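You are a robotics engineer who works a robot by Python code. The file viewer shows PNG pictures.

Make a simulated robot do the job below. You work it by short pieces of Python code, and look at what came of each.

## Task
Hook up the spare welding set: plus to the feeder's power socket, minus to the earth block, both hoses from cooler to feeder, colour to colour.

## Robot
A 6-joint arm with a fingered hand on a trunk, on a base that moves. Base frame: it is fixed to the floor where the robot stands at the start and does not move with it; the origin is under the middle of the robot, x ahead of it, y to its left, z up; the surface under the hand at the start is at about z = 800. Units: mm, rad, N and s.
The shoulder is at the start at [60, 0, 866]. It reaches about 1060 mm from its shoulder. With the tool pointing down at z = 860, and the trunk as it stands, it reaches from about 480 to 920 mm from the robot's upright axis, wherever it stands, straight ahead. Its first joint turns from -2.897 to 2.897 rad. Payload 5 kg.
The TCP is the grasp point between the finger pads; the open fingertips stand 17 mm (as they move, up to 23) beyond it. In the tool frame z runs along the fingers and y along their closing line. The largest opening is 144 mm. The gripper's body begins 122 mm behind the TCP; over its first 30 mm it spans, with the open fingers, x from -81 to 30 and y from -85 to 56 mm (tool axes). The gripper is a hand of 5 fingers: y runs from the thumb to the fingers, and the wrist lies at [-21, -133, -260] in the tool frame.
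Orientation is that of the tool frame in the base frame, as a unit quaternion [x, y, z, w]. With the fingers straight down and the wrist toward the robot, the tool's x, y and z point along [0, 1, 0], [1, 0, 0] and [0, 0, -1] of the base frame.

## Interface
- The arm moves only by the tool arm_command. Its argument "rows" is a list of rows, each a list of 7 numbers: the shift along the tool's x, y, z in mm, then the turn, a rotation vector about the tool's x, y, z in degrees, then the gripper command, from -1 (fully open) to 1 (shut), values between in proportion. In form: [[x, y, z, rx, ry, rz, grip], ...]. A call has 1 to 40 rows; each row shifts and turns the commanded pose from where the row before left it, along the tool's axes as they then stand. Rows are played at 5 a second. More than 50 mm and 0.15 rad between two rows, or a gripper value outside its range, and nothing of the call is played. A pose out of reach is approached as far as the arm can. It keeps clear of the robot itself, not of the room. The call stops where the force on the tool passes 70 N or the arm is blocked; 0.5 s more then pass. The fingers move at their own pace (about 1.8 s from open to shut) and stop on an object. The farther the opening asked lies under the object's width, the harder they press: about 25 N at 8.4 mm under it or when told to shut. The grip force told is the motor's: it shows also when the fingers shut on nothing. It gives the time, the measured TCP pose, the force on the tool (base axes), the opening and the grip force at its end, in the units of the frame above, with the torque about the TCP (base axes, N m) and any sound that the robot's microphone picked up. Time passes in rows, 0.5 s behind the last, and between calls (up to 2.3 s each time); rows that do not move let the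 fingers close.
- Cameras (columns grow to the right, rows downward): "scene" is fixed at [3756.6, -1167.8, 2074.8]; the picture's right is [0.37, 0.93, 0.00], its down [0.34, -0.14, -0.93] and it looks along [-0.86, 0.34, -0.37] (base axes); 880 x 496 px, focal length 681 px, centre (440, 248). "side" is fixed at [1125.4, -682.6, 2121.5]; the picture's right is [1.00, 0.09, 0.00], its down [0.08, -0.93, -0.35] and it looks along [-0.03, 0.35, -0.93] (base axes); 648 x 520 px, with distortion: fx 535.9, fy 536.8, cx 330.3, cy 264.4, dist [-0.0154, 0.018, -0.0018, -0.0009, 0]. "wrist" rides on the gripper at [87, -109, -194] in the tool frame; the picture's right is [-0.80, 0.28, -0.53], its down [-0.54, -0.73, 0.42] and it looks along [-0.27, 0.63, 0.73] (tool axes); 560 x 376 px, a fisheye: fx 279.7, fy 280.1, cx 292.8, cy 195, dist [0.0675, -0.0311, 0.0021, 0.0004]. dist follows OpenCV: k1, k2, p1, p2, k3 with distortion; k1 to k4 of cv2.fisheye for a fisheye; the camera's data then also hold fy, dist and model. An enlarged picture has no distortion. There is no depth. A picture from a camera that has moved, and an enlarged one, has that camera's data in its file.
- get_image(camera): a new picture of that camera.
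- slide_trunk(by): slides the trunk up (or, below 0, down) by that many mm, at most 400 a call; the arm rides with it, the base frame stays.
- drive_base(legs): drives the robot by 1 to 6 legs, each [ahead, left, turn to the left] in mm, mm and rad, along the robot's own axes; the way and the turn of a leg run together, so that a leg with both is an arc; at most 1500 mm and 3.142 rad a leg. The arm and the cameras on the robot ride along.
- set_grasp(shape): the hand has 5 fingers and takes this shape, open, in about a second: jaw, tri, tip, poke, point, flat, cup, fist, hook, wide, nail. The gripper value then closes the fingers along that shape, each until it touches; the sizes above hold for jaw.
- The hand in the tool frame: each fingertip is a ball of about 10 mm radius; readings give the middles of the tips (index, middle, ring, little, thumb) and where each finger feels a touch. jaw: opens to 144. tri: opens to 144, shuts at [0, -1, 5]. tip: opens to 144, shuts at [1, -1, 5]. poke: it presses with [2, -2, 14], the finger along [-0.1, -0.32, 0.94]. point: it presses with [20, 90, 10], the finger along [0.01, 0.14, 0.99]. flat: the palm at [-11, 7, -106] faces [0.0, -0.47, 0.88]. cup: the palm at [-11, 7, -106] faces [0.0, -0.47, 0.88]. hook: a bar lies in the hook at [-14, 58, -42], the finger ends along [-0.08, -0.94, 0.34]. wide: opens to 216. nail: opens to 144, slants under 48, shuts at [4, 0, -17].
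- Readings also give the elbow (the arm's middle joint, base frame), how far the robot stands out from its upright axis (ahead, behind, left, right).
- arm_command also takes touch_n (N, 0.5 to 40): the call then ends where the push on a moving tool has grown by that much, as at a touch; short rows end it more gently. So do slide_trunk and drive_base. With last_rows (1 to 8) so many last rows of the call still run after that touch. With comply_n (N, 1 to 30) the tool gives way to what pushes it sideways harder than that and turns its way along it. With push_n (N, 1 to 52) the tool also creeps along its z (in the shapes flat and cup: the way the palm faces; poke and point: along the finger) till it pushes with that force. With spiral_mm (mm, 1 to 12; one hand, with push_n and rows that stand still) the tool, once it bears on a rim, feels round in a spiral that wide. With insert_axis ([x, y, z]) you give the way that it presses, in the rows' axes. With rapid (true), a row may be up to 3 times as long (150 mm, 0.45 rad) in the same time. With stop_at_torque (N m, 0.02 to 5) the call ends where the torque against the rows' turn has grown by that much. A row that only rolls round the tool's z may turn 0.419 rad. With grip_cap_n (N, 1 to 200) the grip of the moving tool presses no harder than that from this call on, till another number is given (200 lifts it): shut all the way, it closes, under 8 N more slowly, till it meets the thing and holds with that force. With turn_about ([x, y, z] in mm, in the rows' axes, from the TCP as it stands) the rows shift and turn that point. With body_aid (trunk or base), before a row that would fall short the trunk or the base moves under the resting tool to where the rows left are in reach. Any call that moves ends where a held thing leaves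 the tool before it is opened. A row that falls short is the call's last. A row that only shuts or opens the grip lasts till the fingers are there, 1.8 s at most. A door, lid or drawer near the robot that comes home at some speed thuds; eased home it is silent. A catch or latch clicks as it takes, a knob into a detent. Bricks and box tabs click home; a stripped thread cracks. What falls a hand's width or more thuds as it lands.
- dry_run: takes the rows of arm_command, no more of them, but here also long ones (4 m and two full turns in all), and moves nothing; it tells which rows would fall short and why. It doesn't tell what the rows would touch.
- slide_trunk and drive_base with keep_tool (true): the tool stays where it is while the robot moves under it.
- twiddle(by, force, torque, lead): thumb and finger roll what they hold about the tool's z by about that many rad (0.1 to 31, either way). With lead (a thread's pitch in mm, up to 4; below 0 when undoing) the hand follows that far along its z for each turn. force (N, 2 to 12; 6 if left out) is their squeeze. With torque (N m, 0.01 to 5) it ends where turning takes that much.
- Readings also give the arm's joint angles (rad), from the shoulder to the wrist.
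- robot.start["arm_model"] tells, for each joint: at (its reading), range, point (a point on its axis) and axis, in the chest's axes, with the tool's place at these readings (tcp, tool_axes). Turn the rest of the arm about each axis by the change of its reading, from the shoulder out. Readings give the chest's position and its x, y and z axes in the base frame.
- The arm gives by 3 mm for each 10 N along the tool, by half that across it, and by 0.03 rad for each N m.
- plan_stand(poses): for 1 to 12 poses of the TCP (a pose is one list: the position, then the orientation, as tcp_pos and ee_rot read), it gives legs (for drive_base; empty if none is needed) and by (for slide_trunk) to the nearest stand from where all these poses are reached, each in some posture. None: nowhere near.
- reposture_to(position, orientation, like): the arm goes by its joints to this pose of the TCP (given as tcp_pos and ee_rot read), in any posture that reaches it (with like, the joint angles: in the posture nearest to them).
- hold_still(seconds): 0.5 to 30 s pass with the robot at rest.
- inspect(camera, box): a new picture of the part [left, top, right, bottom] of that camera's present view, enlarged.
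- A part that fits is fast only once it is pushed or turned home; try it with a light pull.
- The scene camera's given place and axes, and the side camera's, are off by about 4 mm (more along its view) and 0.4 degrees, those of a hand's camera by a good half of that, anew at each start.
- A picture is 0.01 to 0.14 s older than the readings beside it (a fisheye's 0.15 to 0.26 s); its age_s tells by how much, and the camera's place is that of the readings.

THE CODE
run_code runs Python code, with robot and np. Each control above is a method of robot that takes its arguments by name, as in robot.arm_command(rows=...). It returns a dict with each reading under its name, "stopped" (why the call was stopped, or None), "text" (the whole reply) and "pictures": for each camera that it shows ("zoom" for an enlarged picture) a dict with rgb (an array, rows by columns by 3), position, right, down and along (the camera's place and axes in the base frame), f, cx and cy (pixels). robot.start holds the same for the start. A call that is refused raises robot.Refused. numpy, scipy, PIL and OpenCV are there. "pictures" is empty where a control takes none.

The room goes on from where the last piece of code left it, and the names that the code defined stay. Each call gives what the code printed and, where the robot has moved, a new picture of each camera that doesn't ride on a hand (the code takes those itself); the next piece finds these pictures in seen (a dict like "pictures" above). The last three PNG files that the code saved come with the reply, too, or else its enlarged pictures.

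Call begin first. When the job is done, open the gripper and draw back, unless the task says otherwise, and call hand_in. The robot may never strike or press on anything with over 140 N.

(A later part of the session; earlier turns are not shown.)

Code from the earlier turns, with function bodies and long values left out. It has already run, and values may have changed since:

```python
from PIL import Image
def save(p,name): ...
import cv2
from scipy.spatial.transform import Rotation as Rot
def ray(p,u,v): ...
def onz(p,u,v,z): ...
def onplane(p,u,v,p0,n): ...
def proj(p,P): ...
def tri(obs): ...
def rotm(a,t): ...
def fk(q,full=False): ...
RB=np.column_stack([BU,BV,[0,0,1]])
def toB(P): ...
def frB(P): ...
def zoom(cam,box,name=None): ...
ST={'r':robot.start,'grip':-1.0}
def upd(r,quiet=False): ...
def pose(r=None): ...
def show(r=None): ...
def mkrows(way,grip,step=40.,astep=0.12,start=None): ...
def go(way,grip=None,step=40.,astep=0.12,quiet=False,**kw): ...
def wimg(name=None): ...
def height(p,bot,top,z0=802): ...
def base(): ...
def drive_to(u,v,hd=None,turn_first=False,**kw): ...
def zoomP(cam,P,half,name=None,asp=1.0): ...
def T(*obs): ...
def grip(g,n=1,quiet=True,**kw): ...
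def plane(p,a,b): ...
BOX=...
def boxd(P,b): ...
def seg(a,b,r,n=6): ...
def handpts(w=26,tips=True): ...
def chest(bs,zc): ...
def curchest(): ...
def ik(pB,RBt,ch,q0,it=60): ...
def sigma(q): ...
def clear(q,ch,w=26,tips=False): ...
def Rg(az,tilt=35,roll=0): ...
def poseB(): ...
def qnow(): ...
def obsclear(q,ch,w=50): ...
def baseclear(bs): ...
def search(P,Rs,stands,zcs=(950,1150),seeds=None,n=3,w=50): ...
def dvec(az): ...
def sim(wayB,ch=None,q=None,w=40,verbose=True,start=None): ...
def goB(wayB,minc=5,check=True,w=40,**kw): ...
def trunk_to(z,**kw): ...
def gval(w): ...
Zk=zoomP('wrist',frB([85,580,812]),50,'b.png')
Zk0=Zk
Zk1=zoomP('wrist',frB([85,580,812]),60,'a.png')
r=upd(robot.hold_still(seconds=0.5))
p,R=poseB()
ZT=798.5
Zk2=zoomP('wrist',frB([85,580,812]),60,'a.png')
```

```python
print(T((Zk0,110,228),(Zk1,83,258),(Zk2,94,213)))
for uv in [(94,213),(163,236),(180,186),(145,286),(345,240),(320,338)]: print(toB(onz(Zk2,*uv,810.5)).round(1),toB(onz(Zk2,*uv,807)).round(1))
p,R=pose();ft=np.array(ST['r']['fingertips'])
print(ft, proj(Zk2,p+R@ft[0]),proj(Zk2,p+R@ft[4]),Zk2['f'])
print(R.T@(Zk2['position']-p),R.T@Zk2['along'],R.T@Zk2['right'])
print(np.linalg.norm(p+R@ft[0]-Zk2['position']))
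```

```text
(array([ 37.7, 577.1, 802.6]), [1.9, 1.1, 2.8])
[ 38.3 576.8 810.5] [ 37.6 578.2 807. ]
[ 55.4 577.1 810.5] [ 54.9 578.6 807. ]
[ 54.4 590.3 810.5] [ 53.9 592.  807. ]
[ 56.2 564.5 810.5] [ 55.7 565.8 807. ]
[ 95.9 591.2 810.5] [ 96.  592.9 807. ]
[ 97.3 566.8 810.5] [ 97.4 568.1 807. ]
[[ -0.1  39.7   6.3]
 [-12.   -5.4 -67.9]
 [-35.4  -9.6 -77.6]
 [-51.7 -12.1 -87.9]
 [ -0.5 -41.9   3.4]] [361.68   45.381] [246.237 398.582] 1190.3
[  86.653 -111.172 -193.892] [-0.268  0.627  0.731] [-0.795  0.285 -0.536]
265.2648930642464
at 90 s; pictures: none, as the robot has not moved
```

```python
r=robot.get_image(camera='wrist');print(r.keys());print(r['text'])
for i in range(3):
    r=upd(robot.hold_still(seconds=0.5),True);p,R=pose();Wp=wimg()
    print(r['tcp_pos'],r['ee_rot'],r['robot x, y, heading'],r['chest position'],R.T@(Wp['position']-p),r['fingertips'][0])
print(Zk2['position'],Wp['position'])
Zk3=zoomP('wrist',frB([85,580,812]),60,'a.png')
print(toB(onz(Zk3,94,213,810.5)))
```

```text
dict_keys(['stopped', 'text', 'taken', 'pictures'])
taken
[630.3, 88.5, 860.2] [0.136, 0.967, 0.03, -0.213] [395.0, -785.4, 1.291] [395.7, -781.5, 1129.3] [  84.688 -108.56  -194.42 ] [-0.1, 39.7, 6.3]
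[630.3, 88.6, 860.3] [0.136, 0.967, 0.03, -0.213] [395.0, -785.4, 1.291] [395.7, -781.4, 1129.3] [  84.579 -108.656 -194.25 ] [-0.1, 39.7, 6.3]
[630.3, 88.6, 860.3] [0.136, 0.967, 0.03, -0.213] [395.0, -785.3, 1.291] [395.7, -781.4, 1129.3] [  84.579 -108.656 -194.25 ] [-0.1, 39.7, 6.3]
[ 604.7  -18.  1074.2] [ 605.   -17.2 1072.1]
[ 38.475 576.357 810.5  ]
at 92 s; pictures: scene, side, a.png
```

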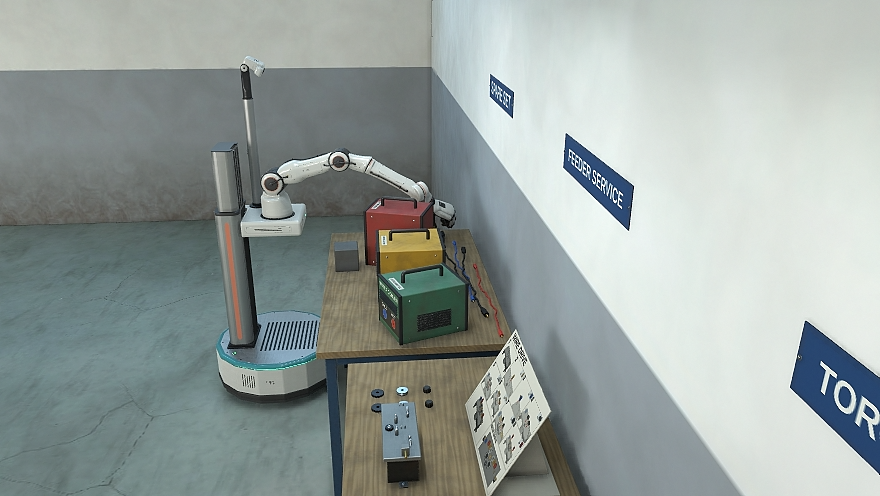

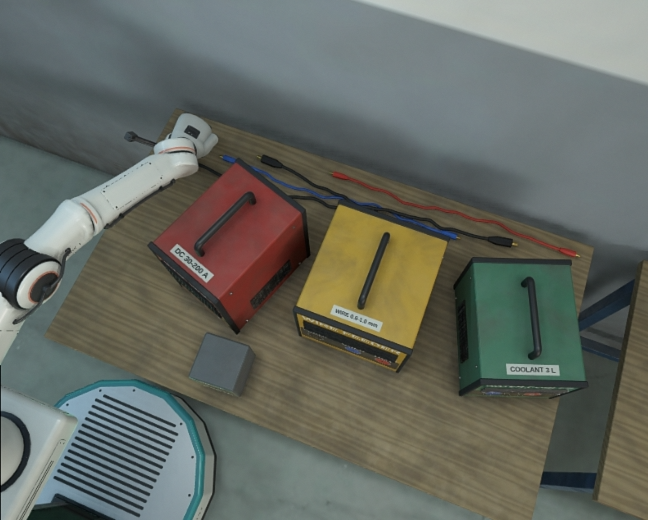

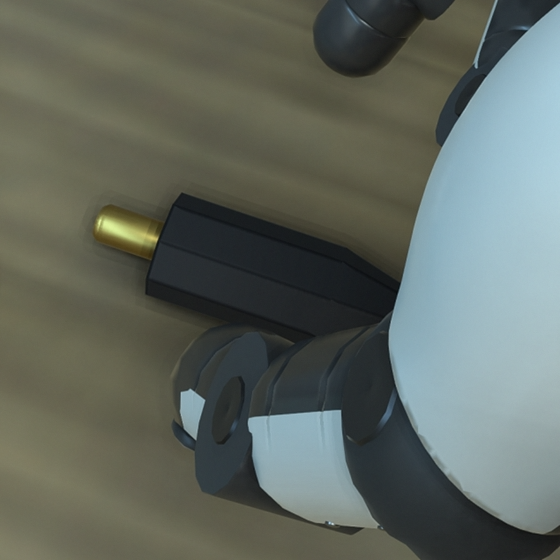

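```python
def still(s=0.8,quiet=True): return upd(robot.hold_still(seconds=s),quiet)
def lookB(PB,half=60,name=None,wait=0.8):
    if wait: still(wait)
    p=zoomP('wrist',frB(PB),half,name);p['pose']=poseB();return p
for uv in [(94,221),(164,244),(182,193),(146,294),(347,247)]: print(toB(onz(Zk3,*uv,810.5)).round(1))
Rk=Rg(181.5,25)
goB([([83,576,828],Rk)],quiet=True)
goB([([83,576,817.5],Rk)],step=2,touch_n=2.5,check=False)
Zk4=lookB([80,576,812],60,'a.png');show()
```

```text
[ 39.3 574.5 810.5]
[ 56.4 574.9 810.5]
[ 55.5 588.2 810.5]
[ 57.1 562.6 810.5]
[ 96.6 589.1 810.5]
t 94.0 stop None | B [ 83.4 576.9 817.6] F_B [-0.2 -0.5  0.9] M_B [-0.09  0.    0.03] w 60.2 gf 0.0 q [ 0.16  1.22  0.    0.87  0.69  0.71 -0.84]
    touch: [-, -, -, -, [-7.7, -45.1, 15.7]] / joints allow a turn about the tool's z of: [1.047, -0.349]
t 94.8 stop None | B [ 83.6 576.6 817.4] F_B [ 0.1 -0.5  2. ] M_B [-0.04 -0.01  0.  ] w 59.9 gf 0.1 q [ 0.16  1.22  0.    0.87  0.69  0.72 -0.84]
    mean force: [0.24, -0.2, 1.58] / touch: [-, -, -, -, [-8.6, -45.1, 15.9]]
at 95 s; pictures: scene, side, a.png
```

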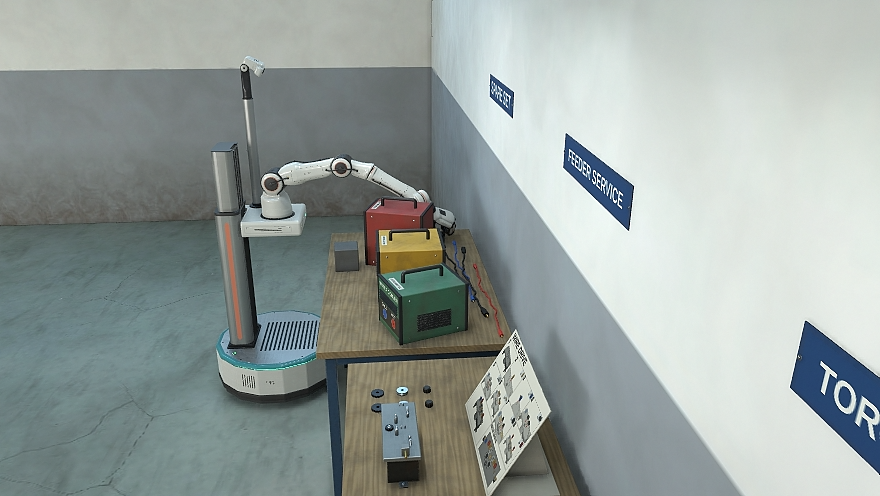

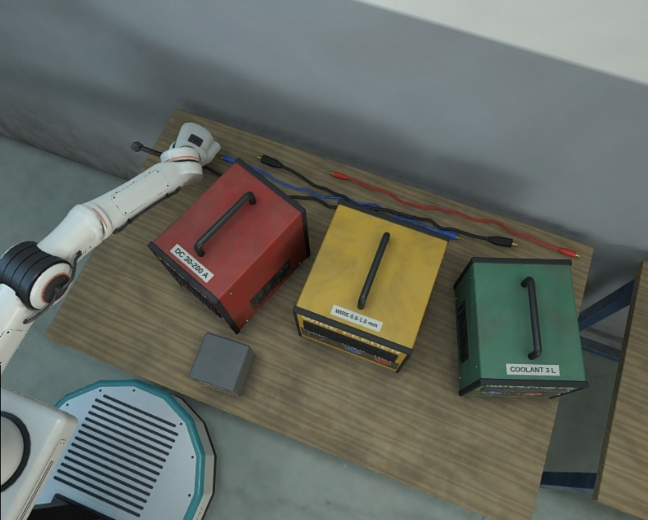

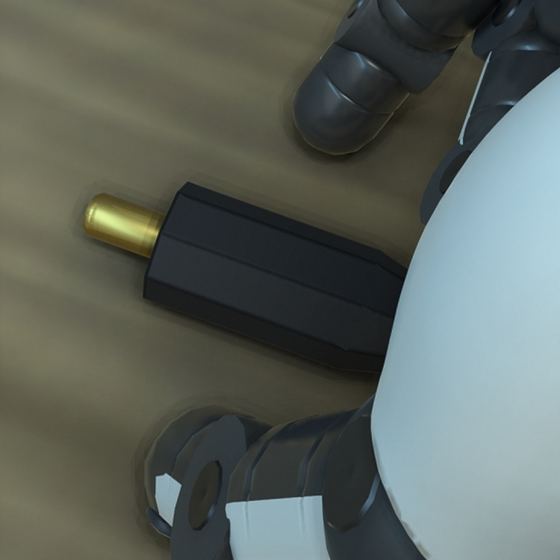

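```python
def rel(dB,rot=None,**kw):
    p,R=poseB();R1=R if rot is None else rot@R
    kw.setdefault('check',False)
    return goB([(p+np.array(dB,float),R1)],**kw)
rel([0,0,0.8],quiet=True)
r=grip(gval(36),2,quiet=False)
r=grip(1,4,quiet=False);print(r['fingertips'])
Zg0=lookB([80,576,812],60,'a.png')
rel([0,0,60],step=10)
Zg1=lookB([80,576,872],60,'b.png');show();print(ST['r']['fingertips'])
```

```text
t 96.7 stop None | B [ 83.2 576.7 817.8] F_B [-0.5  0.4  0.2] M_B [ 0.02 -0.01  0.04] w 30.2 gf 0.0 q [ 0.16  1.22  0.    0.87  0.69  0.71 -0.84]
    mean force: [-0.04, -0.15, 0.42] / joints allow a turn about the tool's z of: [1.047, -0.349]
t 98.2 stop None | B [ 83.1 576.7 817.6] F_B [ 1.2 -0.3 -0.2] M_B [-0.01 -0.02  0.04] w 18.4 gf 25.5 q [ 0.16  1.22  0.    0.87  0.69  0.71 -0.84]
    mean force: [-0.08, 0.25, 0.29] / touch: [[0.4, 10.7, 5.3], -, -, -, [-0.3, -12.0, 4.2]] / joints allow a turn about the tool's z of: [1.047, -0.349]
[[1.5, 17.6, 4.8], [-12.3, -3.7, -76.4], [-35.5, -9.2, -87.1], [-50.7, -9.7, -94.6], [0.0, -19.8, 3.5]]
t 100.7 stop None | B [ 85.  578.2 879.2] F_B [ 0.7  0.7 -0.7] M_B [0.02 0.02 0.01] w 18.0 gf 25.0 q [ 0.16  1.12  0.    0.9   0.61  0.76 -0.78]
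    touch: [[1.0, 11.7, 5.0], -, -, -, [0.2, -11.6, 4.2]] / joints allow a turn about the tool's z of: [1.047, -0.524]
t 101.5 stop None | B [ 85.  578.2 879.1] F_B [ 0.7  0.1 -0.8] M_B [-0.    0.04  0.03] w 18.0 gf 25.3 q [ 0.16  1.12  0.    0.9   0.61  0.76 -0.78]
    mean force: [0.75, -0.25, -0.72] / touch: [[0.5, 11.5, 4.5], -, -, -, [-0.8, -11.1, 3.4]]
[[1.5, 17.6, 4.8], [-11.6, -3.4, -82.6], [-36.3, -6.6, -93.3], [-53.2, -7.8, -100.0], [0.6, -19.0, 4.1]]
at 101 s; pictures: scene, side, a.png, b.png
```

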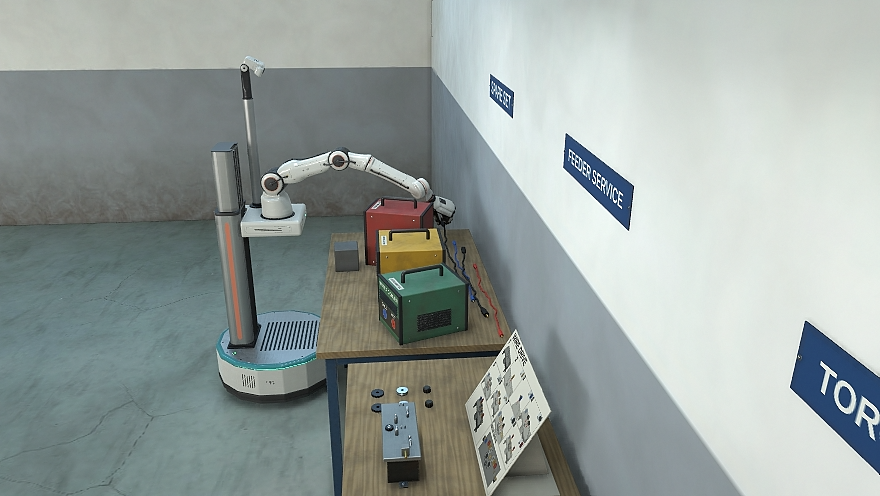

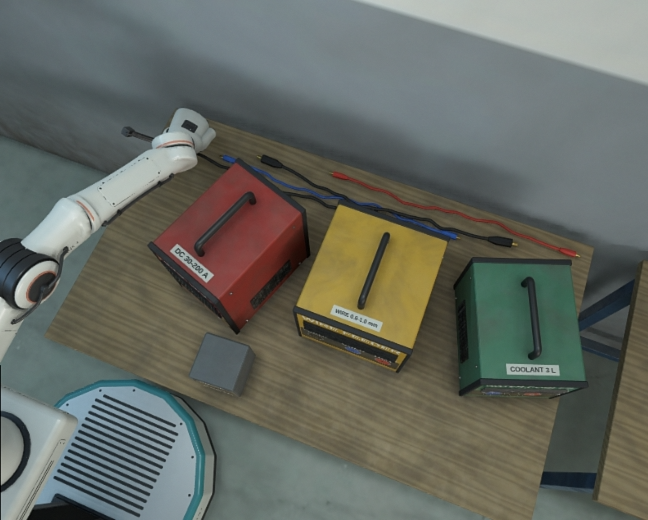

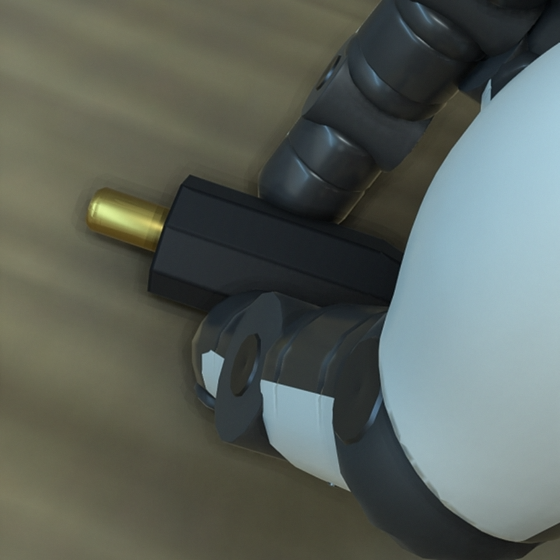

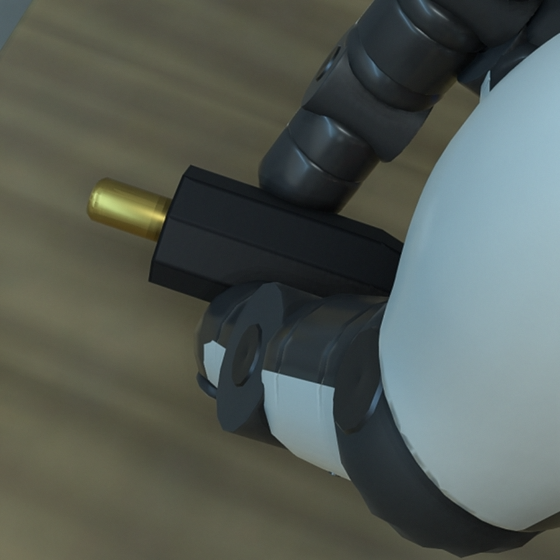

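```python
HB=[int(x) for x in (200,195,320,315)]
def hand(name=None,wait=0.8):
    if wait: still(wait)
    p=zoom('wrist',HB,name);p['pose']=poseB();return p
H0=hand()
goB([([90,575,1150],Rg(180,50))],step=25)
H1=hand();show()
goB([([100,560,1400],Rg(180,70))],step=25)
H2=hand();show()
def strip(ps,name,h=420):
    Image.fromarray(np.hstack([cv2.resize(p['rgb'],(int(h*p['rgb'].shape[1]/p['rgb'].shape[0]),h)) for p in ps])).save(name)
strip([H0,H1,H2],'a.png')
```

```text
sim: err 0.000 smin 0.13 jump 0.06 [(62, 'red'), (54, 'red')] [ 0.27  1.03  0.    0.58  0.62  1.32 -0.6 ]
t 105.0 stop None | B [  89.8  572.6 1148.6] F_B [ 0.6  0.7 -2.1] M_B [0.02 0.07 0.  ] w 18.0 gf 24.0 q [ 0.27  1.01  0.    0.61  0.62  1.32 -0.61]
    touch: [[1.6, 10.4, 4.5], -, -, -, [-0.7, -11.2, 3.9]] / joints allow a turn about the tool's z of: [0.524, -0.349]
t 105.8 stop None | B [  90.   572.5 1148.8] F_B [-0.5  0.4 -1.6] M_B [-0.    0.04  0.  ] w 18.0 gf 25.2 q [ 0.28  1.01  0.    0.61  0.62  1.32 -0.62]
    mean force: [0.12, 0.04, -1.28] / touch: [[1.7, 10.8, 4.9], -, -, -, [-0.1, -11.5, 4.0]]
sim: err 0.129 smin 0.00 jump 0.24 [(155, 'red'), (168, 'redH')] [ 0.34  0.89  0.    0.46  0.75  1.54 -0.35]
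Traceback (most recent call last):
  File "code23", line 9, in <module>
    goB([([100,560,1400],Rg(180,70))],step=25)
    ~~~^^^^^^^^^^^^^^^^^^^^^^^^^^^^^^^^^^^^^^^
  File "code16", line 17, in goB
    assert s['e']<0.01 and s['c']>=minc and s['jump']<0.7,('unsafe',s)
           ^^^^^^^^^^^^^^^^^^^^^^^^^^^^^^^^^^^^^^^^^^^^^^
AssertionError: ('unsafe', {'e': 0.129416119777657, 's': np.float64(9.399398822761862e-09), 'jump': np.float64(0.23734795808643983), 'c': 155, 'q': array([ 0.342,  0.888,  0.   ,  0.463,  0.754,  1.543, -0.347])})
at 106 s; pictures: scene, side, 121_zoom.png, 124_zoom.png
```

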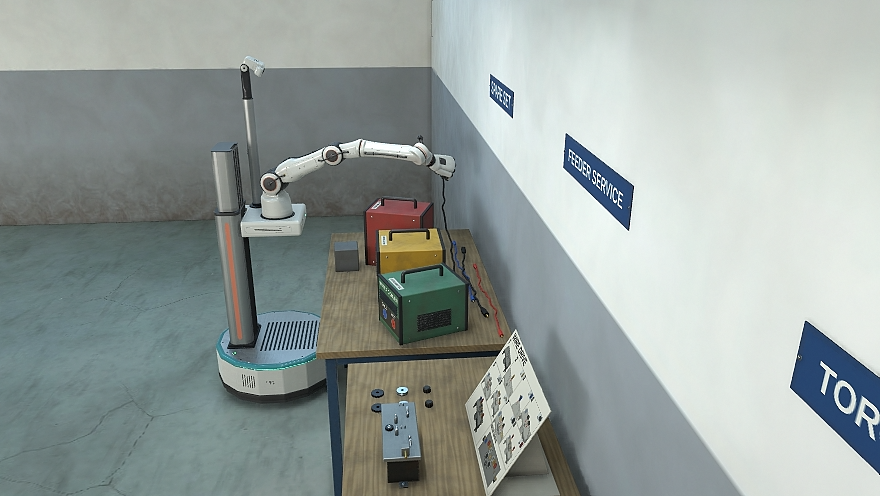

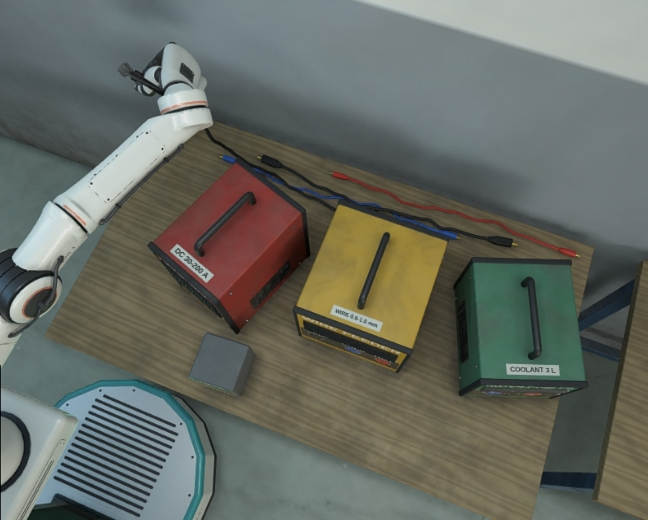

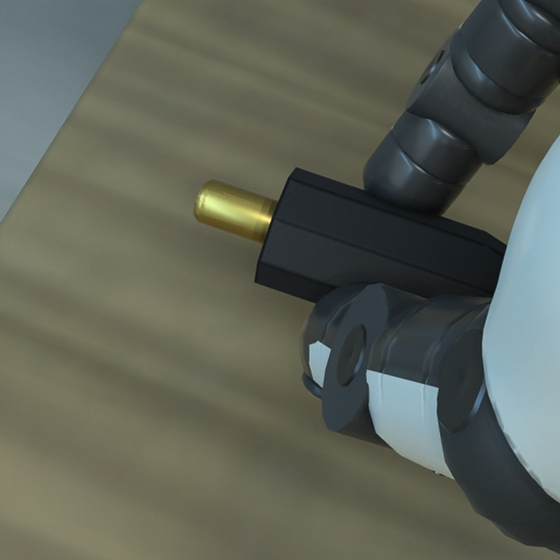

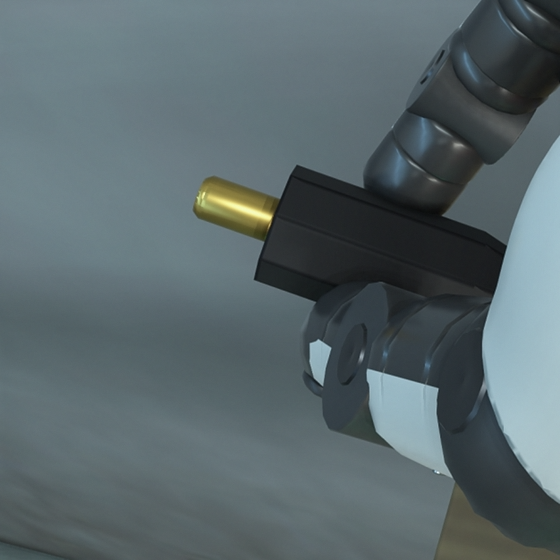

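```python
goB([([100,500,1350],Rg(180,60))],step=25)
goB([([100,430,1500],Rg(180,62))],step=20)
H2=hand();show()
strip([H0,H1,H2],'a.png')
```

```text
sim: err 0.000 smin 0.15 jump 0.05 [(154, 'red'), (169, 'red')] [ 0.35  0.77  0.    0.63  0.63  1.57 -0.49]
t 108.9 stop None | B [ 100.5  500.3 1350.6] F_B [ 0.3 -0.1 -1.6] M_B [-0.02  0.02  0.01] w 17.2 gf 25.0 q [ 0.35  0.78  0.    0.62  0.63  1.57 -0.49]
    touch: [[1.5, 11.0, 5.3], -, -, -, [-0.4, -10.9, 4.2]] / joints allow a turn about the tool's z of: [0.349, -0.524]
sim: err 0.013 smin 0.03 jump 0.13 [(257, 'wall'), (292, 'redH')] [ 0.4   0.76  0.    0.28  0.51  1.83 -0.28]
Traceback (most recent call last):
  File "code24", line 3, in <module>
    goB([([100,430,1500],Rg(180,62))],step=20)
    ~~~^^^^^^^^^^^^^^^^^^^^^^^^^^^^^^^^^^^^^^^
  File "code16", line 17, in goB
    assert s['e']<0.01 and s['c']>=minc and s['jump']<0.7,('unsafe',s)
           ^^^^^^^^^^^^^^^^^^^^^^^^^^^^^^^^^^^^^^^^^^^^^^
AssertionError: ('unsafe', {'e': 0.012574919724554465, 's': np.float64(0.02855633269705415), 'jump': np.float64(0.13350432015499408), 'c': 257, 'q': array([ 0.396,  0.758,  0.   ,  0.281,  0.509,  1.831, -0.282])})
at 109 s; pictures: scene, side
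```

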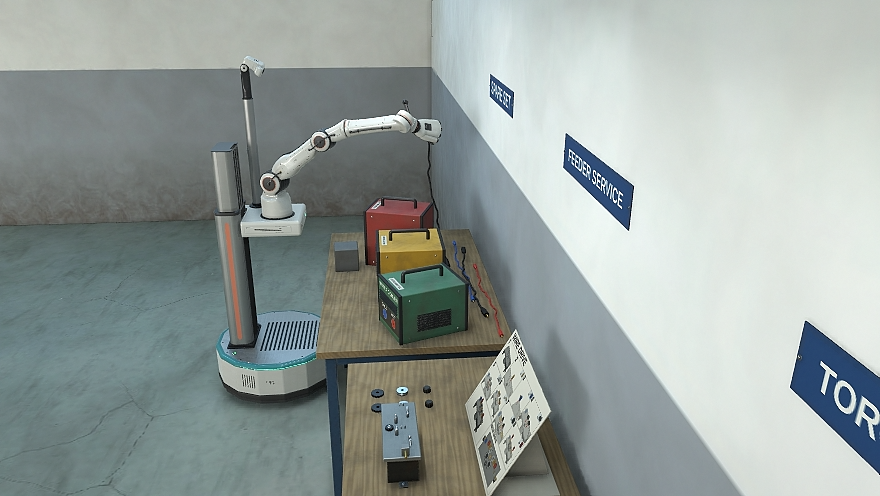

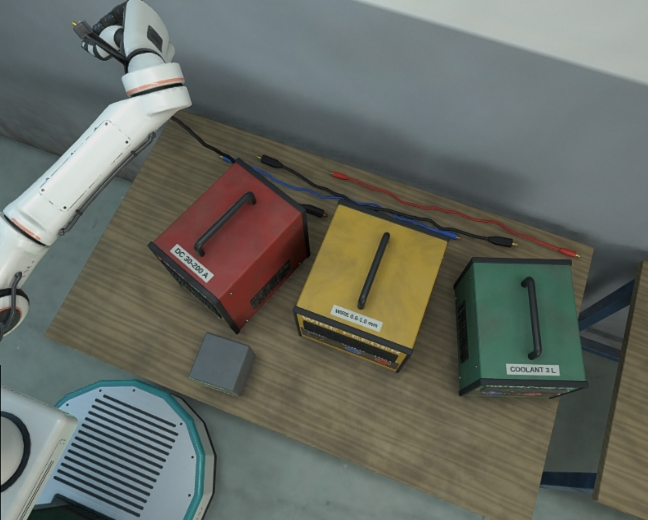

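```python
trunk_to(1170)
goB([([0,440,1420],Rg(180,55))],step=20)
goB([([20,330,1530],Rg(180,55))],step=15)
H2=hand();show()
strip([H0,H1,H2],'a.png')
```

```text
t 110.3 stop None | B [ 101.8  499.9 1390.6] F_B [-0.2 -0.7 -1.6] M_B [-0.01  0.04 -0.03] w 17.2 gf 25.1 q [ 0.35  0.78  0.    0.63  0.64  1.57 -0.49]
    touch: [[1.2, 11.3, 5.1], -, -, -, [0.4, -11.3, 4.0]]
   chest 1168.8
sim: err 0.000 smin 0.19 jump 0.12 [(257, 'wall'), (330, 'redH')] [ 0.21  0.42  0.    1.05  0.61  1.36 -0.43]
t 113.0 stop None | B [  -1.6  439.2 1420.5] F_B [-0.1  0.8 -0.8] M_B [-0.01  0.08  0.02] w 16.7 gf 24.7 q [ 0.21  0.42  0.    1.05  0.61  1.37 -0.43]
    touch: [[1.2, 10.6, 5.4], -, -, -, [0.3, -11.4, 3.0]] / joints allow a turn about the tool's z of: [0.698, -1.222]
sim: err 0.000 smin 0.27 jump 0.05 [(324, 'wall'), (391, 'bench')] [ 0.29  0.18  0.    1.11  0.5   1.58 -0.4 ]
t 116.0 stop None | B [  20.1  329.7 1528.7] F_B [ 0.6  0.3 -1.9] M_B [0.04 0.05 0.  ] w 16.7 gf 24.8 q [ 0.3   0.17  0.    1.13  0.51  1.57 -0.4 ]
    touch: [[1.2, 10.5, 5.1], -, -, -, [0.1, -11.5, 4.0]] / joints allow a turn about the tool's z of: [0.873, -1.571]
t 117.0 stop None | B [  19.9  329.9 1528.5] F_B [-0.  -0.2 -1.8] M_B [-0.01  0.09  0.  ] w 16.7 gf 24.7 q [ 0.3   0.17  0.    1.13  0.51  1.57 -0.4 ]
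    mean force: [0.53, -0.21, -1.73] / touch: [[0.8, 10.9, 5.0], -, -, -, [0.7, -10.4, 4.3]]
Traceback (most recent call last):
  File "code25", line 6, in <module>
    strip([H0,H1,H2],'a.png')
    ^^^^^
NameError: name 'strip' is not defined
at 118 s; pictures: scene, side, 132_zoom.png
```

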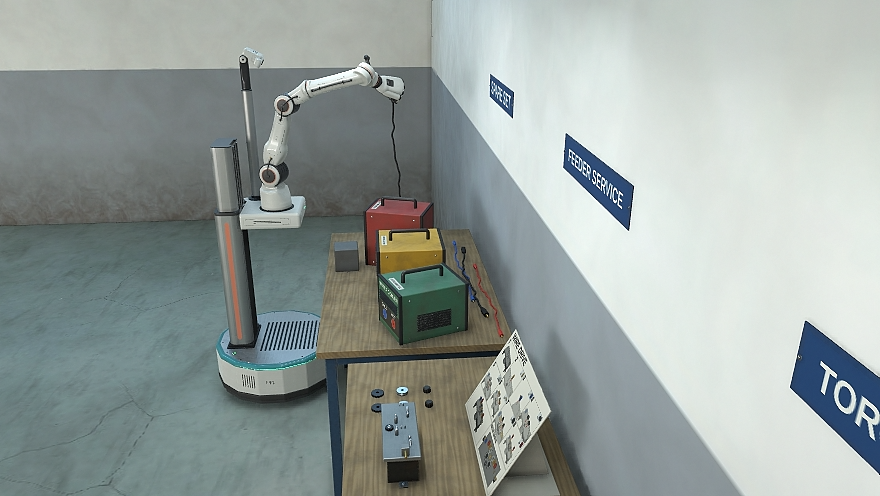

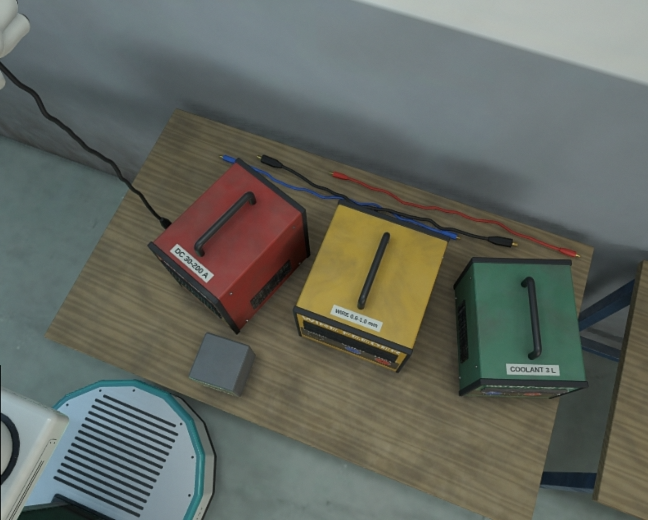

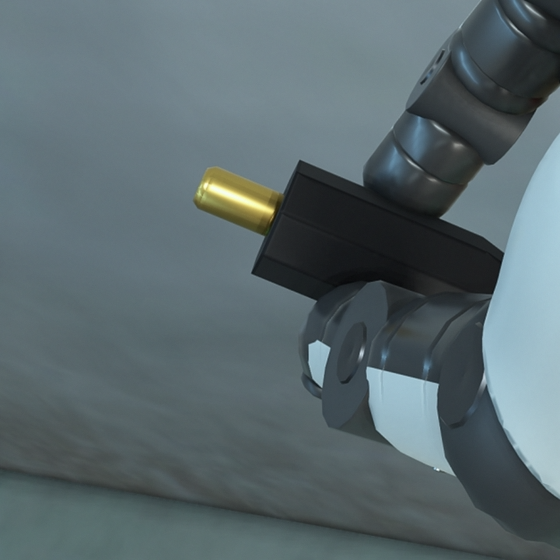

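```python
def strip(ps,name,h=420):
    Image.fromarray(np.hstack([cv2.resize(p['rgb'],(int(h*p['rgb'].shape[1]/p['rgb'].shape[0]),h)) for p in ps])).save(name)
goB([([20,300,1590],Rg(180,60)),([70,200,1590],Rg(150,60))],step=12,astep=0.06)
print('after drive:');s=sim([poseB(),([130,230,1590],Rg(100,60))],ch=chest([420,-440,90],1170))
sim([([150,230,1500],Rg(90,60)),([330,235,1330],Rg(90,55)),([520,225,1150],Rg(90,45))],ch=chest([420,-440,90],1170),q=s['q'],start=([130,230,1590],Rg(100,60)))
```

```text
sim: err 0.000 smin 0.27 jump 0.14 [(425, 'wall'), (390, 'bench')] [ 0.42 -0.42  0.    1.6   0.43  1.28  0.08]
t 124.6 stop None | B [  69.1  199.1 1589.4] F_B [ 0.8 -0.2 -2.1] M_B [0.04 0.05 0.  ] w 16.6 gf 24.9 q [ 0.42 -0.42  0.    1.6   0.43  1.28  0.08]
    touch: [[1.2, 10.8, 5.0], -, -, -, [1.6, -11.3, 3.9]] / joints allow a turn about the tool's z of: [1.222, -2.269]
after drive:
sim: err 0.000 smin 0.16 jump 1.21 [(481, 'redH'), (436, 'earth')] [-0.82  0.39  0.    0.71 -1.74  1.92  1.68]
sim: err 0.000 smin 0.18 jump 0.13 [(82, 'red'), (187, 'red')] [-0.08  0.03  0.    2.15 -1.54  0.85  2.66]
at 125 s; pictures: scene, side
```

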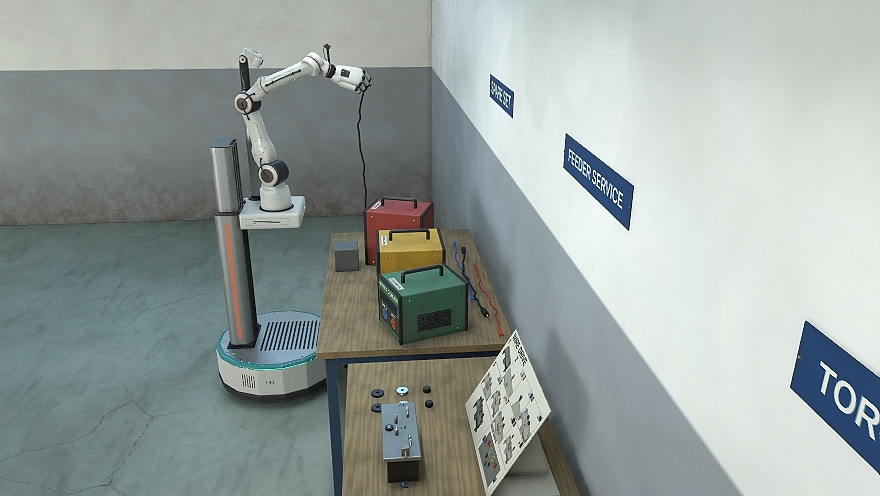

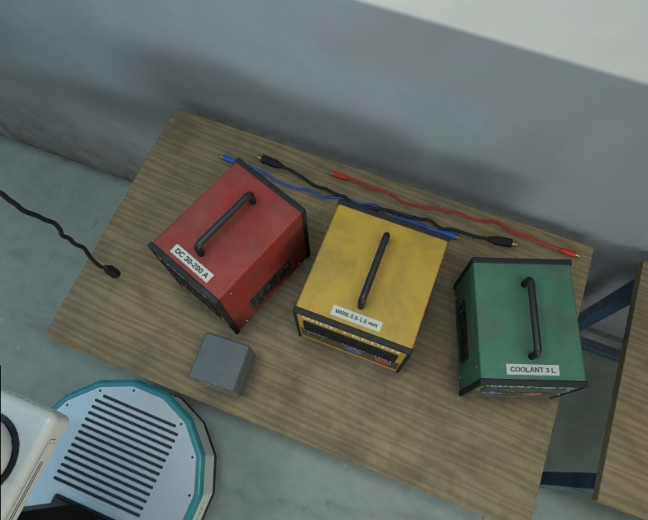

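```python
drive_to(380,-400,90,keep_tool=True)
goB([([130,235,1580],Rg(100,60))],step=12,astep=0.06)
still(2)
Za=zoom('side',[60,200,260,400],'a.png');Zb=zoom('scene',[320,60,440,290],'b.png')
```

```text
t 134.1 stop None | B [  66.6  202.7 1589.7] F_B [ 0.8 -0.1 -2.1] M_B [0.03 0.03 0.02] w 16.9 gf 25.1 q [-0.52 -0.17  0.    1.39 -0.48  0.91  1.23]
    touch: [[1.4, 11.0, 5.2], -, -, -, [-0.1, -10.5, 4.2]]
   base [ 379.8 -404.    89.8]
sim: err 0.000 smin 0.25 jump 0.19 [(472, 'redH'), (402, 'earth')] [-0.82  0.15  0.    1.07 -1.7   1.85  1.82]
t 138.6 stop None | B [ 131.4  234.  1580.6] F_B [ 0.5  0.1 -1.3] M_B [0.06 0.02 0.  ] w 16.9 gf 24.9 q [-0.82  0.14  0.    1.08 -1.7   1.85  1.82]
    touch: [[0.8, 10.5, 5.1], -, -, -, [0.9, -10.4, 3.4]] / joints allow a turn about the tool's z of: [0.524, -1.745]
at 141 s; pictures: scene, side, a.png, b.png
```

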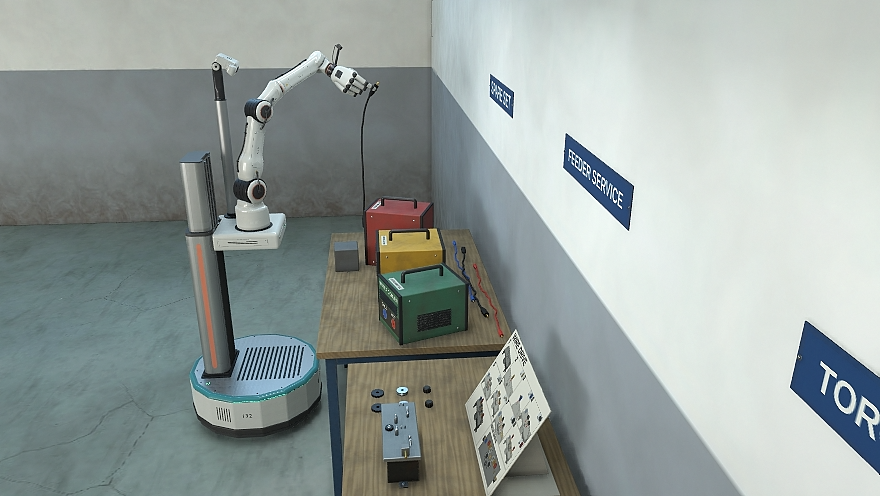

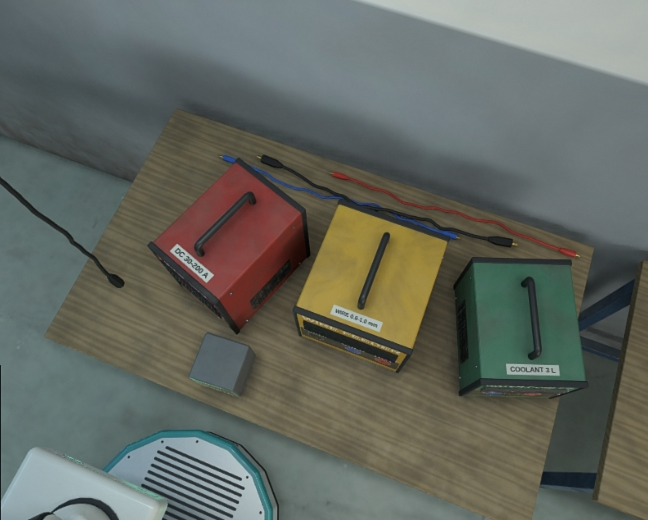

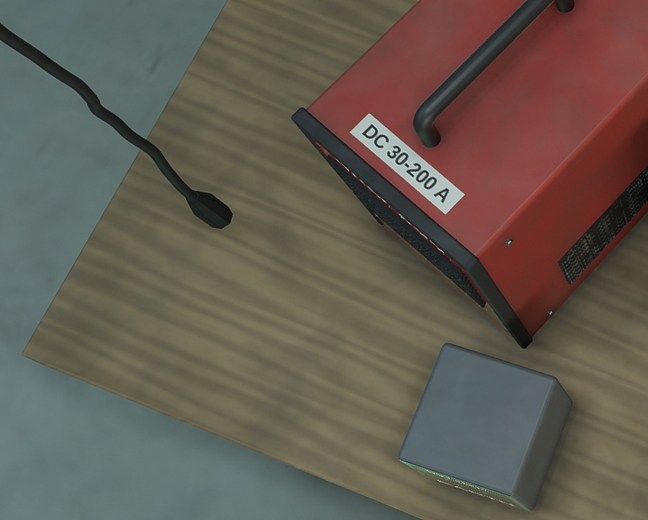

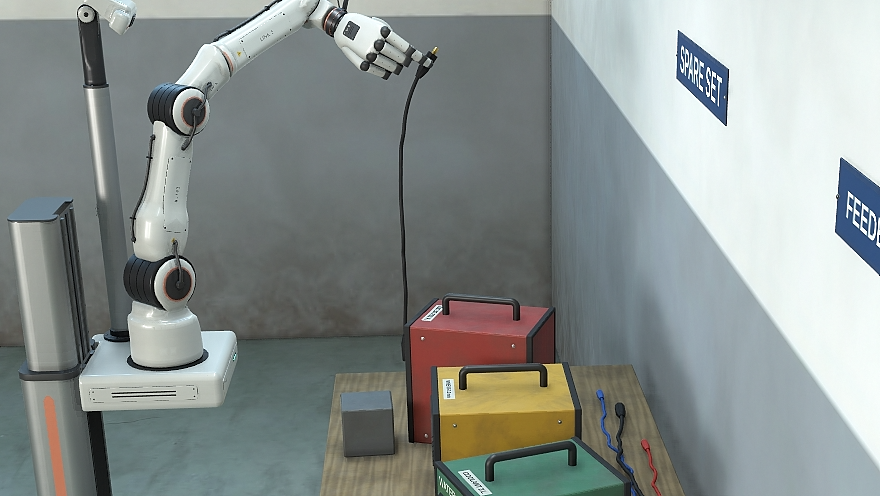

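```python
print(T((Za,205,205),(Zb,405,335)))
goB([([135,222,1520],Rg(98,60)),([190,222,1470],Rg(96,58)),([340,225,1340],Rg(92,52))],step=15,astep=0.06)
Za=zoom('side',[60,200,300,420],'a.png')
```

```text
(array([168.6, 171.5, 962.2]), [1.4, 1.4])
sim: err 0.000 smin 0.27 jump 0.09 [(224, 'redH'), (356, 'redH')] [-0.45 -0.2   0.    1.97 -1.47  1.33  2.31]
t 146.3 stop None | B [ 339.4  223.7 1340. ] F_B [-0.   0.5 -0.4] M_B [ 0.02  0.01 -0.02] w 16.8 gf 25.3 q [-0.45 -0.21  0.    1.97 -1.46  1.33  2.31]
    touch: [[0.6, 10.5, 5.2], -, -, -, [-0.3, -10.9, 4.0]] / joints allow a turn about the tool's z of: [2.269, -1.396]
at 147 s; pictures: scene, side, a.png
```

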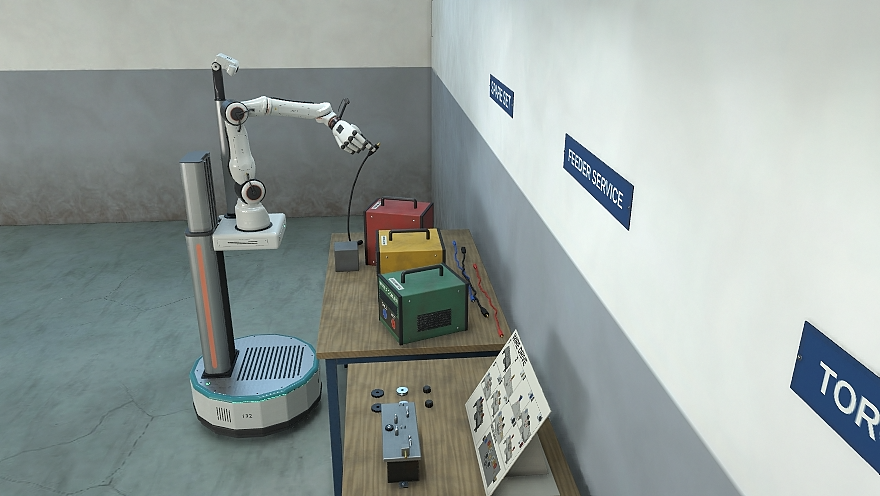

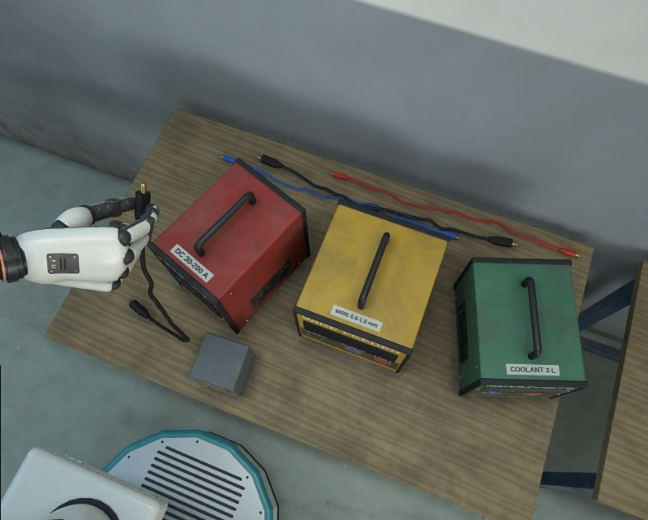

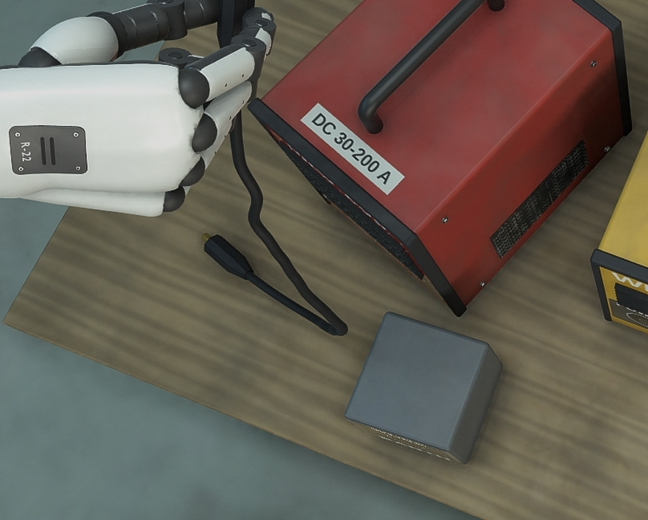

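```python
goB([([480,220,1250],Rg(90,45))],step=15,astep=0.06)
drive_to(600,-470,90,keep_tool=True)
trunk_to(950,keep_tool=True)
goB([([600,170,1100],Rg(90,35)),([650,150,980],Rg(90,20))],step=15,astep=0.06)
Za=zoom('side',[100,220,400,460],'a.png');H3=hand('b.png')
```

```text
sim: err 0.000 smin 0.32 jump 0.06 [(154, 'redH'), (274, 'redH')] [-0.09 -0.22  0.    2.14 -1.33  0.97  2.28]
t 150.2 stop None | B [ 478.   220.7 1248.5] F_B [ 0.  -0.4 -1.1] M_B [ 0.08 -0.01 -0.02] w 16.8 gf 24.8 q [-0.09 -0.22  0.    2.14 -1.32  0.96  2.28]
    touch: [[0.9, 11.2, 5.1], -, -, -, [0.2, -10.9, 3.9]] / joints allow a turn about the tool's z of: [2.793, -0.873]
t 155.3 stop None | B [ 478.3  221.5 1248.5] F_B [ 0.4 -0.4  0.2] M_B [ 0.02  0.03 -0.02] w 16.8 gf 25.1 q [-0.53  0.15  0.    1.74 -1.44  1.43  2.35]
    touch: [[0.2, 11.1, 4.7], -, -, -, [0.7, -10.7, 4.1]]
   base [ 597.  -464.3   89.7]
t 159.0 stop None | B [ 477.9  221.5 1248.8] F_B [-0.3  0.4 -0.4] M_B [ 0.04  0.01 -0.03] w 16.8 gf 25.0 q [-0.53  0.18  0.    1.18 -1.51  1.83  1.72]
    touch: [[1.8, 11.0, 5.5], -, -, -, [0.4, -11.1, 3.8]]
   chest 952.3
sim: err 0.000 smin 0.29 jump 0.10 [(66, 'yel'), (135, 'red')] [-0.18  0.03  0.    1.85 -1.16  1.39  1.75]
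t 164.4 stop None | B [650.8 148.8 978.3] F_B [-0.2 -0.4 -0.1] M_B [ 0.07 -0.02 -0.06] w 16.6 gf 25.6 q [-0.18  0.03  0.    1.86 -1.16  1.39  1.75]
    touch: [[0.7, 11.5, 5.3], -, -, -, [-0.4, -11.2, 3.8]] / joints allow a turn about the tool's z of: [2.443, -1.222]
at 165 s; pictures: scene, side, a.png, b.png
```

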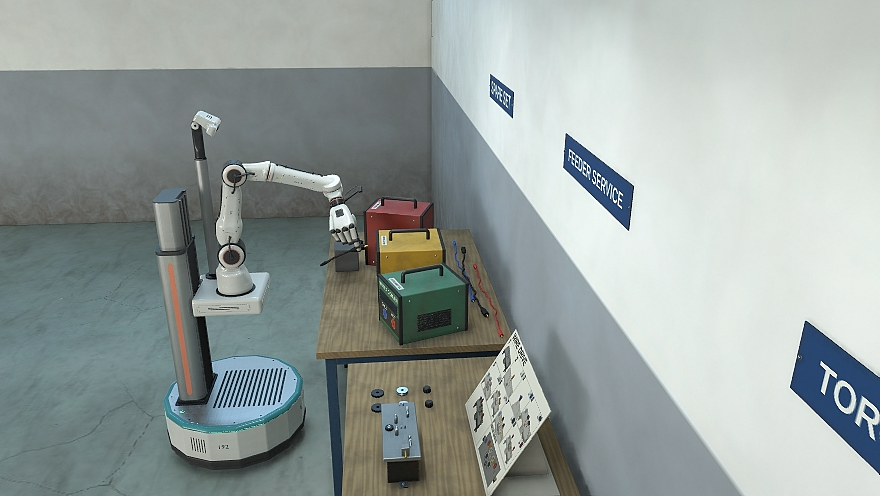

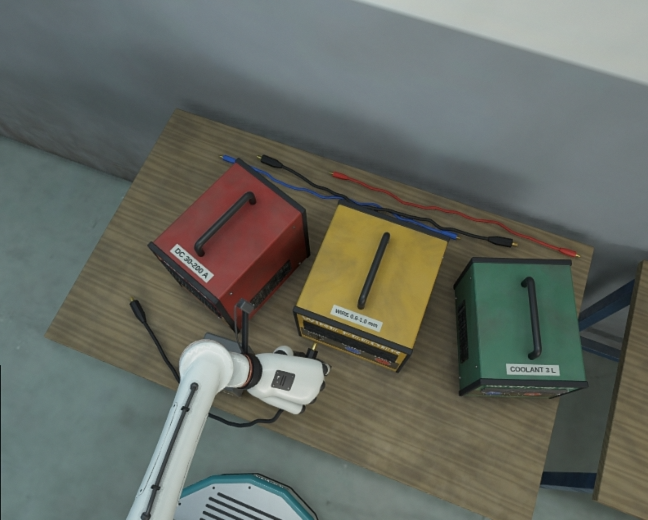

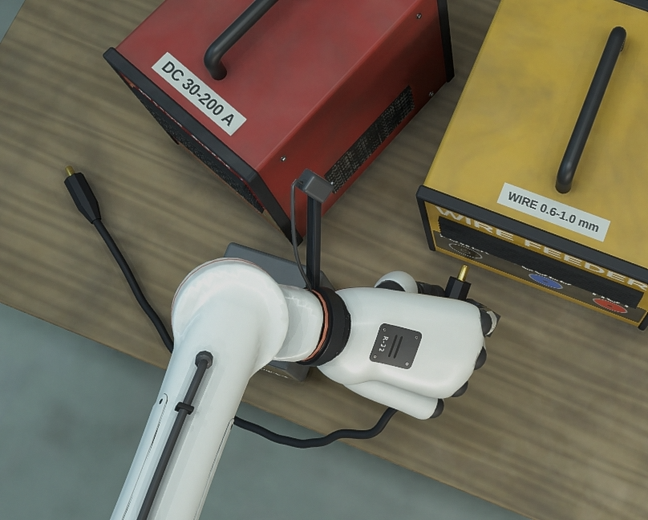

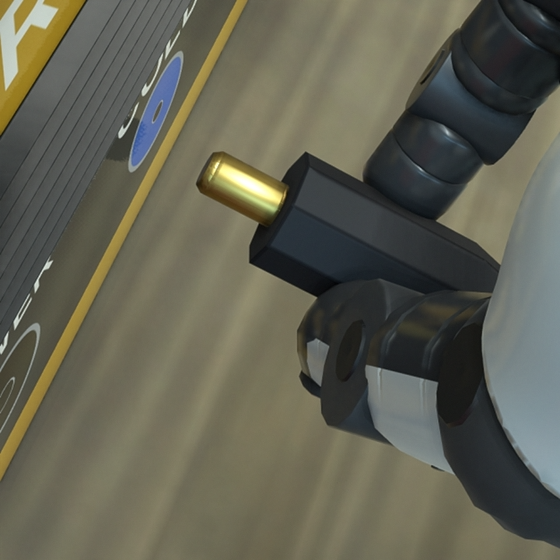

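```python
CAMT=np.array([87,-109,-194.]);
def toolcam(p):
    # nominal camera in the tool frame (mean of readings), with this picture's intrinsics
    q=dict(p);q.update(CAMN);return q
# average the given mounting over the pictures that have settled poses
L=[]
for p in (Zk4,Zg0,Zg1,H0,H1,H2,H3):
    pb,Rb=p['pose'];Rw=RB@Rb;pw=frB(pb)
    L.append(np.r_[Rw.T@(p['position']-pw),Rw.T@p['right'],Rw.T@p['down'],Rw.T@p['along']])
L=np.array(L);print(L.round(3));m=L.mean(0)
Rc_=Rot.from_matrix(m[3:].reshape(3,3).T).as_matrix()
CAMN=dict(position=m[:3],right=Rc_[:,0],down=Rc_[:,1],along=Rc_[:,2])
def iny(p,uv,y=0): return onplane(toolcam(p),*uv,[0,y,0],np.array([0,1.,0]))
for nm,p,tip,face in [('H0',H0,(197,200),(275.5,225)),('H2',H2,(199,186),(276,217)),('H3',H3,(208,171),(277,207))]:
    a=iny(p,tip);b=iny(p,face);d=a-b
    print(nm,a.round(1),b.round(1),np.linalg.norm(d).round(1),np.degrees(np.arctan2(d[2],d[0])).round(1),np.degrees(np.arctan2(a[2]-5,a[0])).round(1))
```

```text
[[  85.515 -110.638 -194.493   -0.797    0.28    -0.535   -0.54    -0.727    0.423   -0.271    0.626    0.731]
 [  85.427 -110.412 -194.729   -0.796    0.283   -0.535   -0.542   -0.727    0.421   -0.27     0.625    0.732]
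 [  86.761 -110.503 -193.002   -0.796    0.284   -0.534   -0.544   -0.724    0.425   -0.266    0.629    0.731]
 [  86.674 -110.478 -193.043   -0.796    0.284   -0.534   -0.544   -0.724    0.425   -0.266    0.629    0.731]
 [  86.203 -109.409 -194.895   -0.797    0.284   -0.533   -0.543   -0.725    0.423   -0.267    0.627    0.732]
 [  86.384 -109.634 -194.664   -0.795    0.285   -0.535   -0.544   -0.726    0.422   -0.268    0.627    0.732]
 [  85.287 -108.684 -194.74    -0.796    0.286   -0.534   -0.544   -0.725    0.422   -0.267    0.627    0.732]]
H0 [37.   0.  27.8] [22.  -0.  19.7] 17.0 28.2 31.6
H2 [39.1  0.  22. ] [23.5  0.  16.7] 16.6 18.9 23.5
H3 [40.4  0.  14.7] [25.2  0.  12.9] 15.3 6.8 13.5
at 165 s; pictures: none, as the robot has not moved
```

```python
goB([([655,140,850],Rg(92,5))],step=15,astep=0.06)
goB([([655,140,815],Rg(92,5))],step=2,touch_n=2.5,check=False)
H4=hand('a.png');show()
```

```text
sim: err 0.000 smin 0.39 jump 0.05 [(32, 'yel'), (70, 'red')] [-0.15  0.26  0.    1.85 -1.11  1.36  1.68]
t 168.3 stop None | B [654.4 139.6 852. ] F_B [-0.9  0.  -0.7] M_B [ 0.02  0.03 -0.02] w 16.6 gf 24.8 q [-0.15  0.26  0.    1.85 -1.11  1.35  1.68]
    touch: [[1.0, 11.1, 5.0], -, -, -, [-0.1, -10.9, 4.2]] / joints allow a turn about the tool's z of: [2.443, -1.047]
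t 172.6 stop stopped in row 19: the force on the tool changed by as much as was asked; the commanded pose now lies on the row's line, as far along as the tool got | B [655.1 139.3 818.7] F_B [-0.   0.4  0.4] M_B [ 0.06 -0.02 -0.02] w 16.6 gf 24.6 q [-0.15  0.3   0.    1.88 -1.1   1.3   1.74]
    touch: [[0.7, 11.1, 4.8], -, -, -, [-0.2, -10.9, 4.1]] / joints allow a turn about the tool's z of: [2.443, -1.047] / stopped in row 19: the force on the tool changed by as much as was asked; the commanded pose now lies on the row's line, as far along as the tool got
t 173.4 stop None | B [655.5 139.2 818.8] F_B [0.2 0.6 0.1] M_B [ 0.03 -0.01 -0.02] w 16.6 gf 24.7 q [-0.15  0.3   0.    1.88 -1.1   1.3   1.74]
    mean force: [0.21, 0.27, -0.27] / touch: [[0.6, 11.1, 3.9], -, -, -, [-0.4, -11.1, 3.9]]
at 173 s; pictures: scene, side, a.png
```

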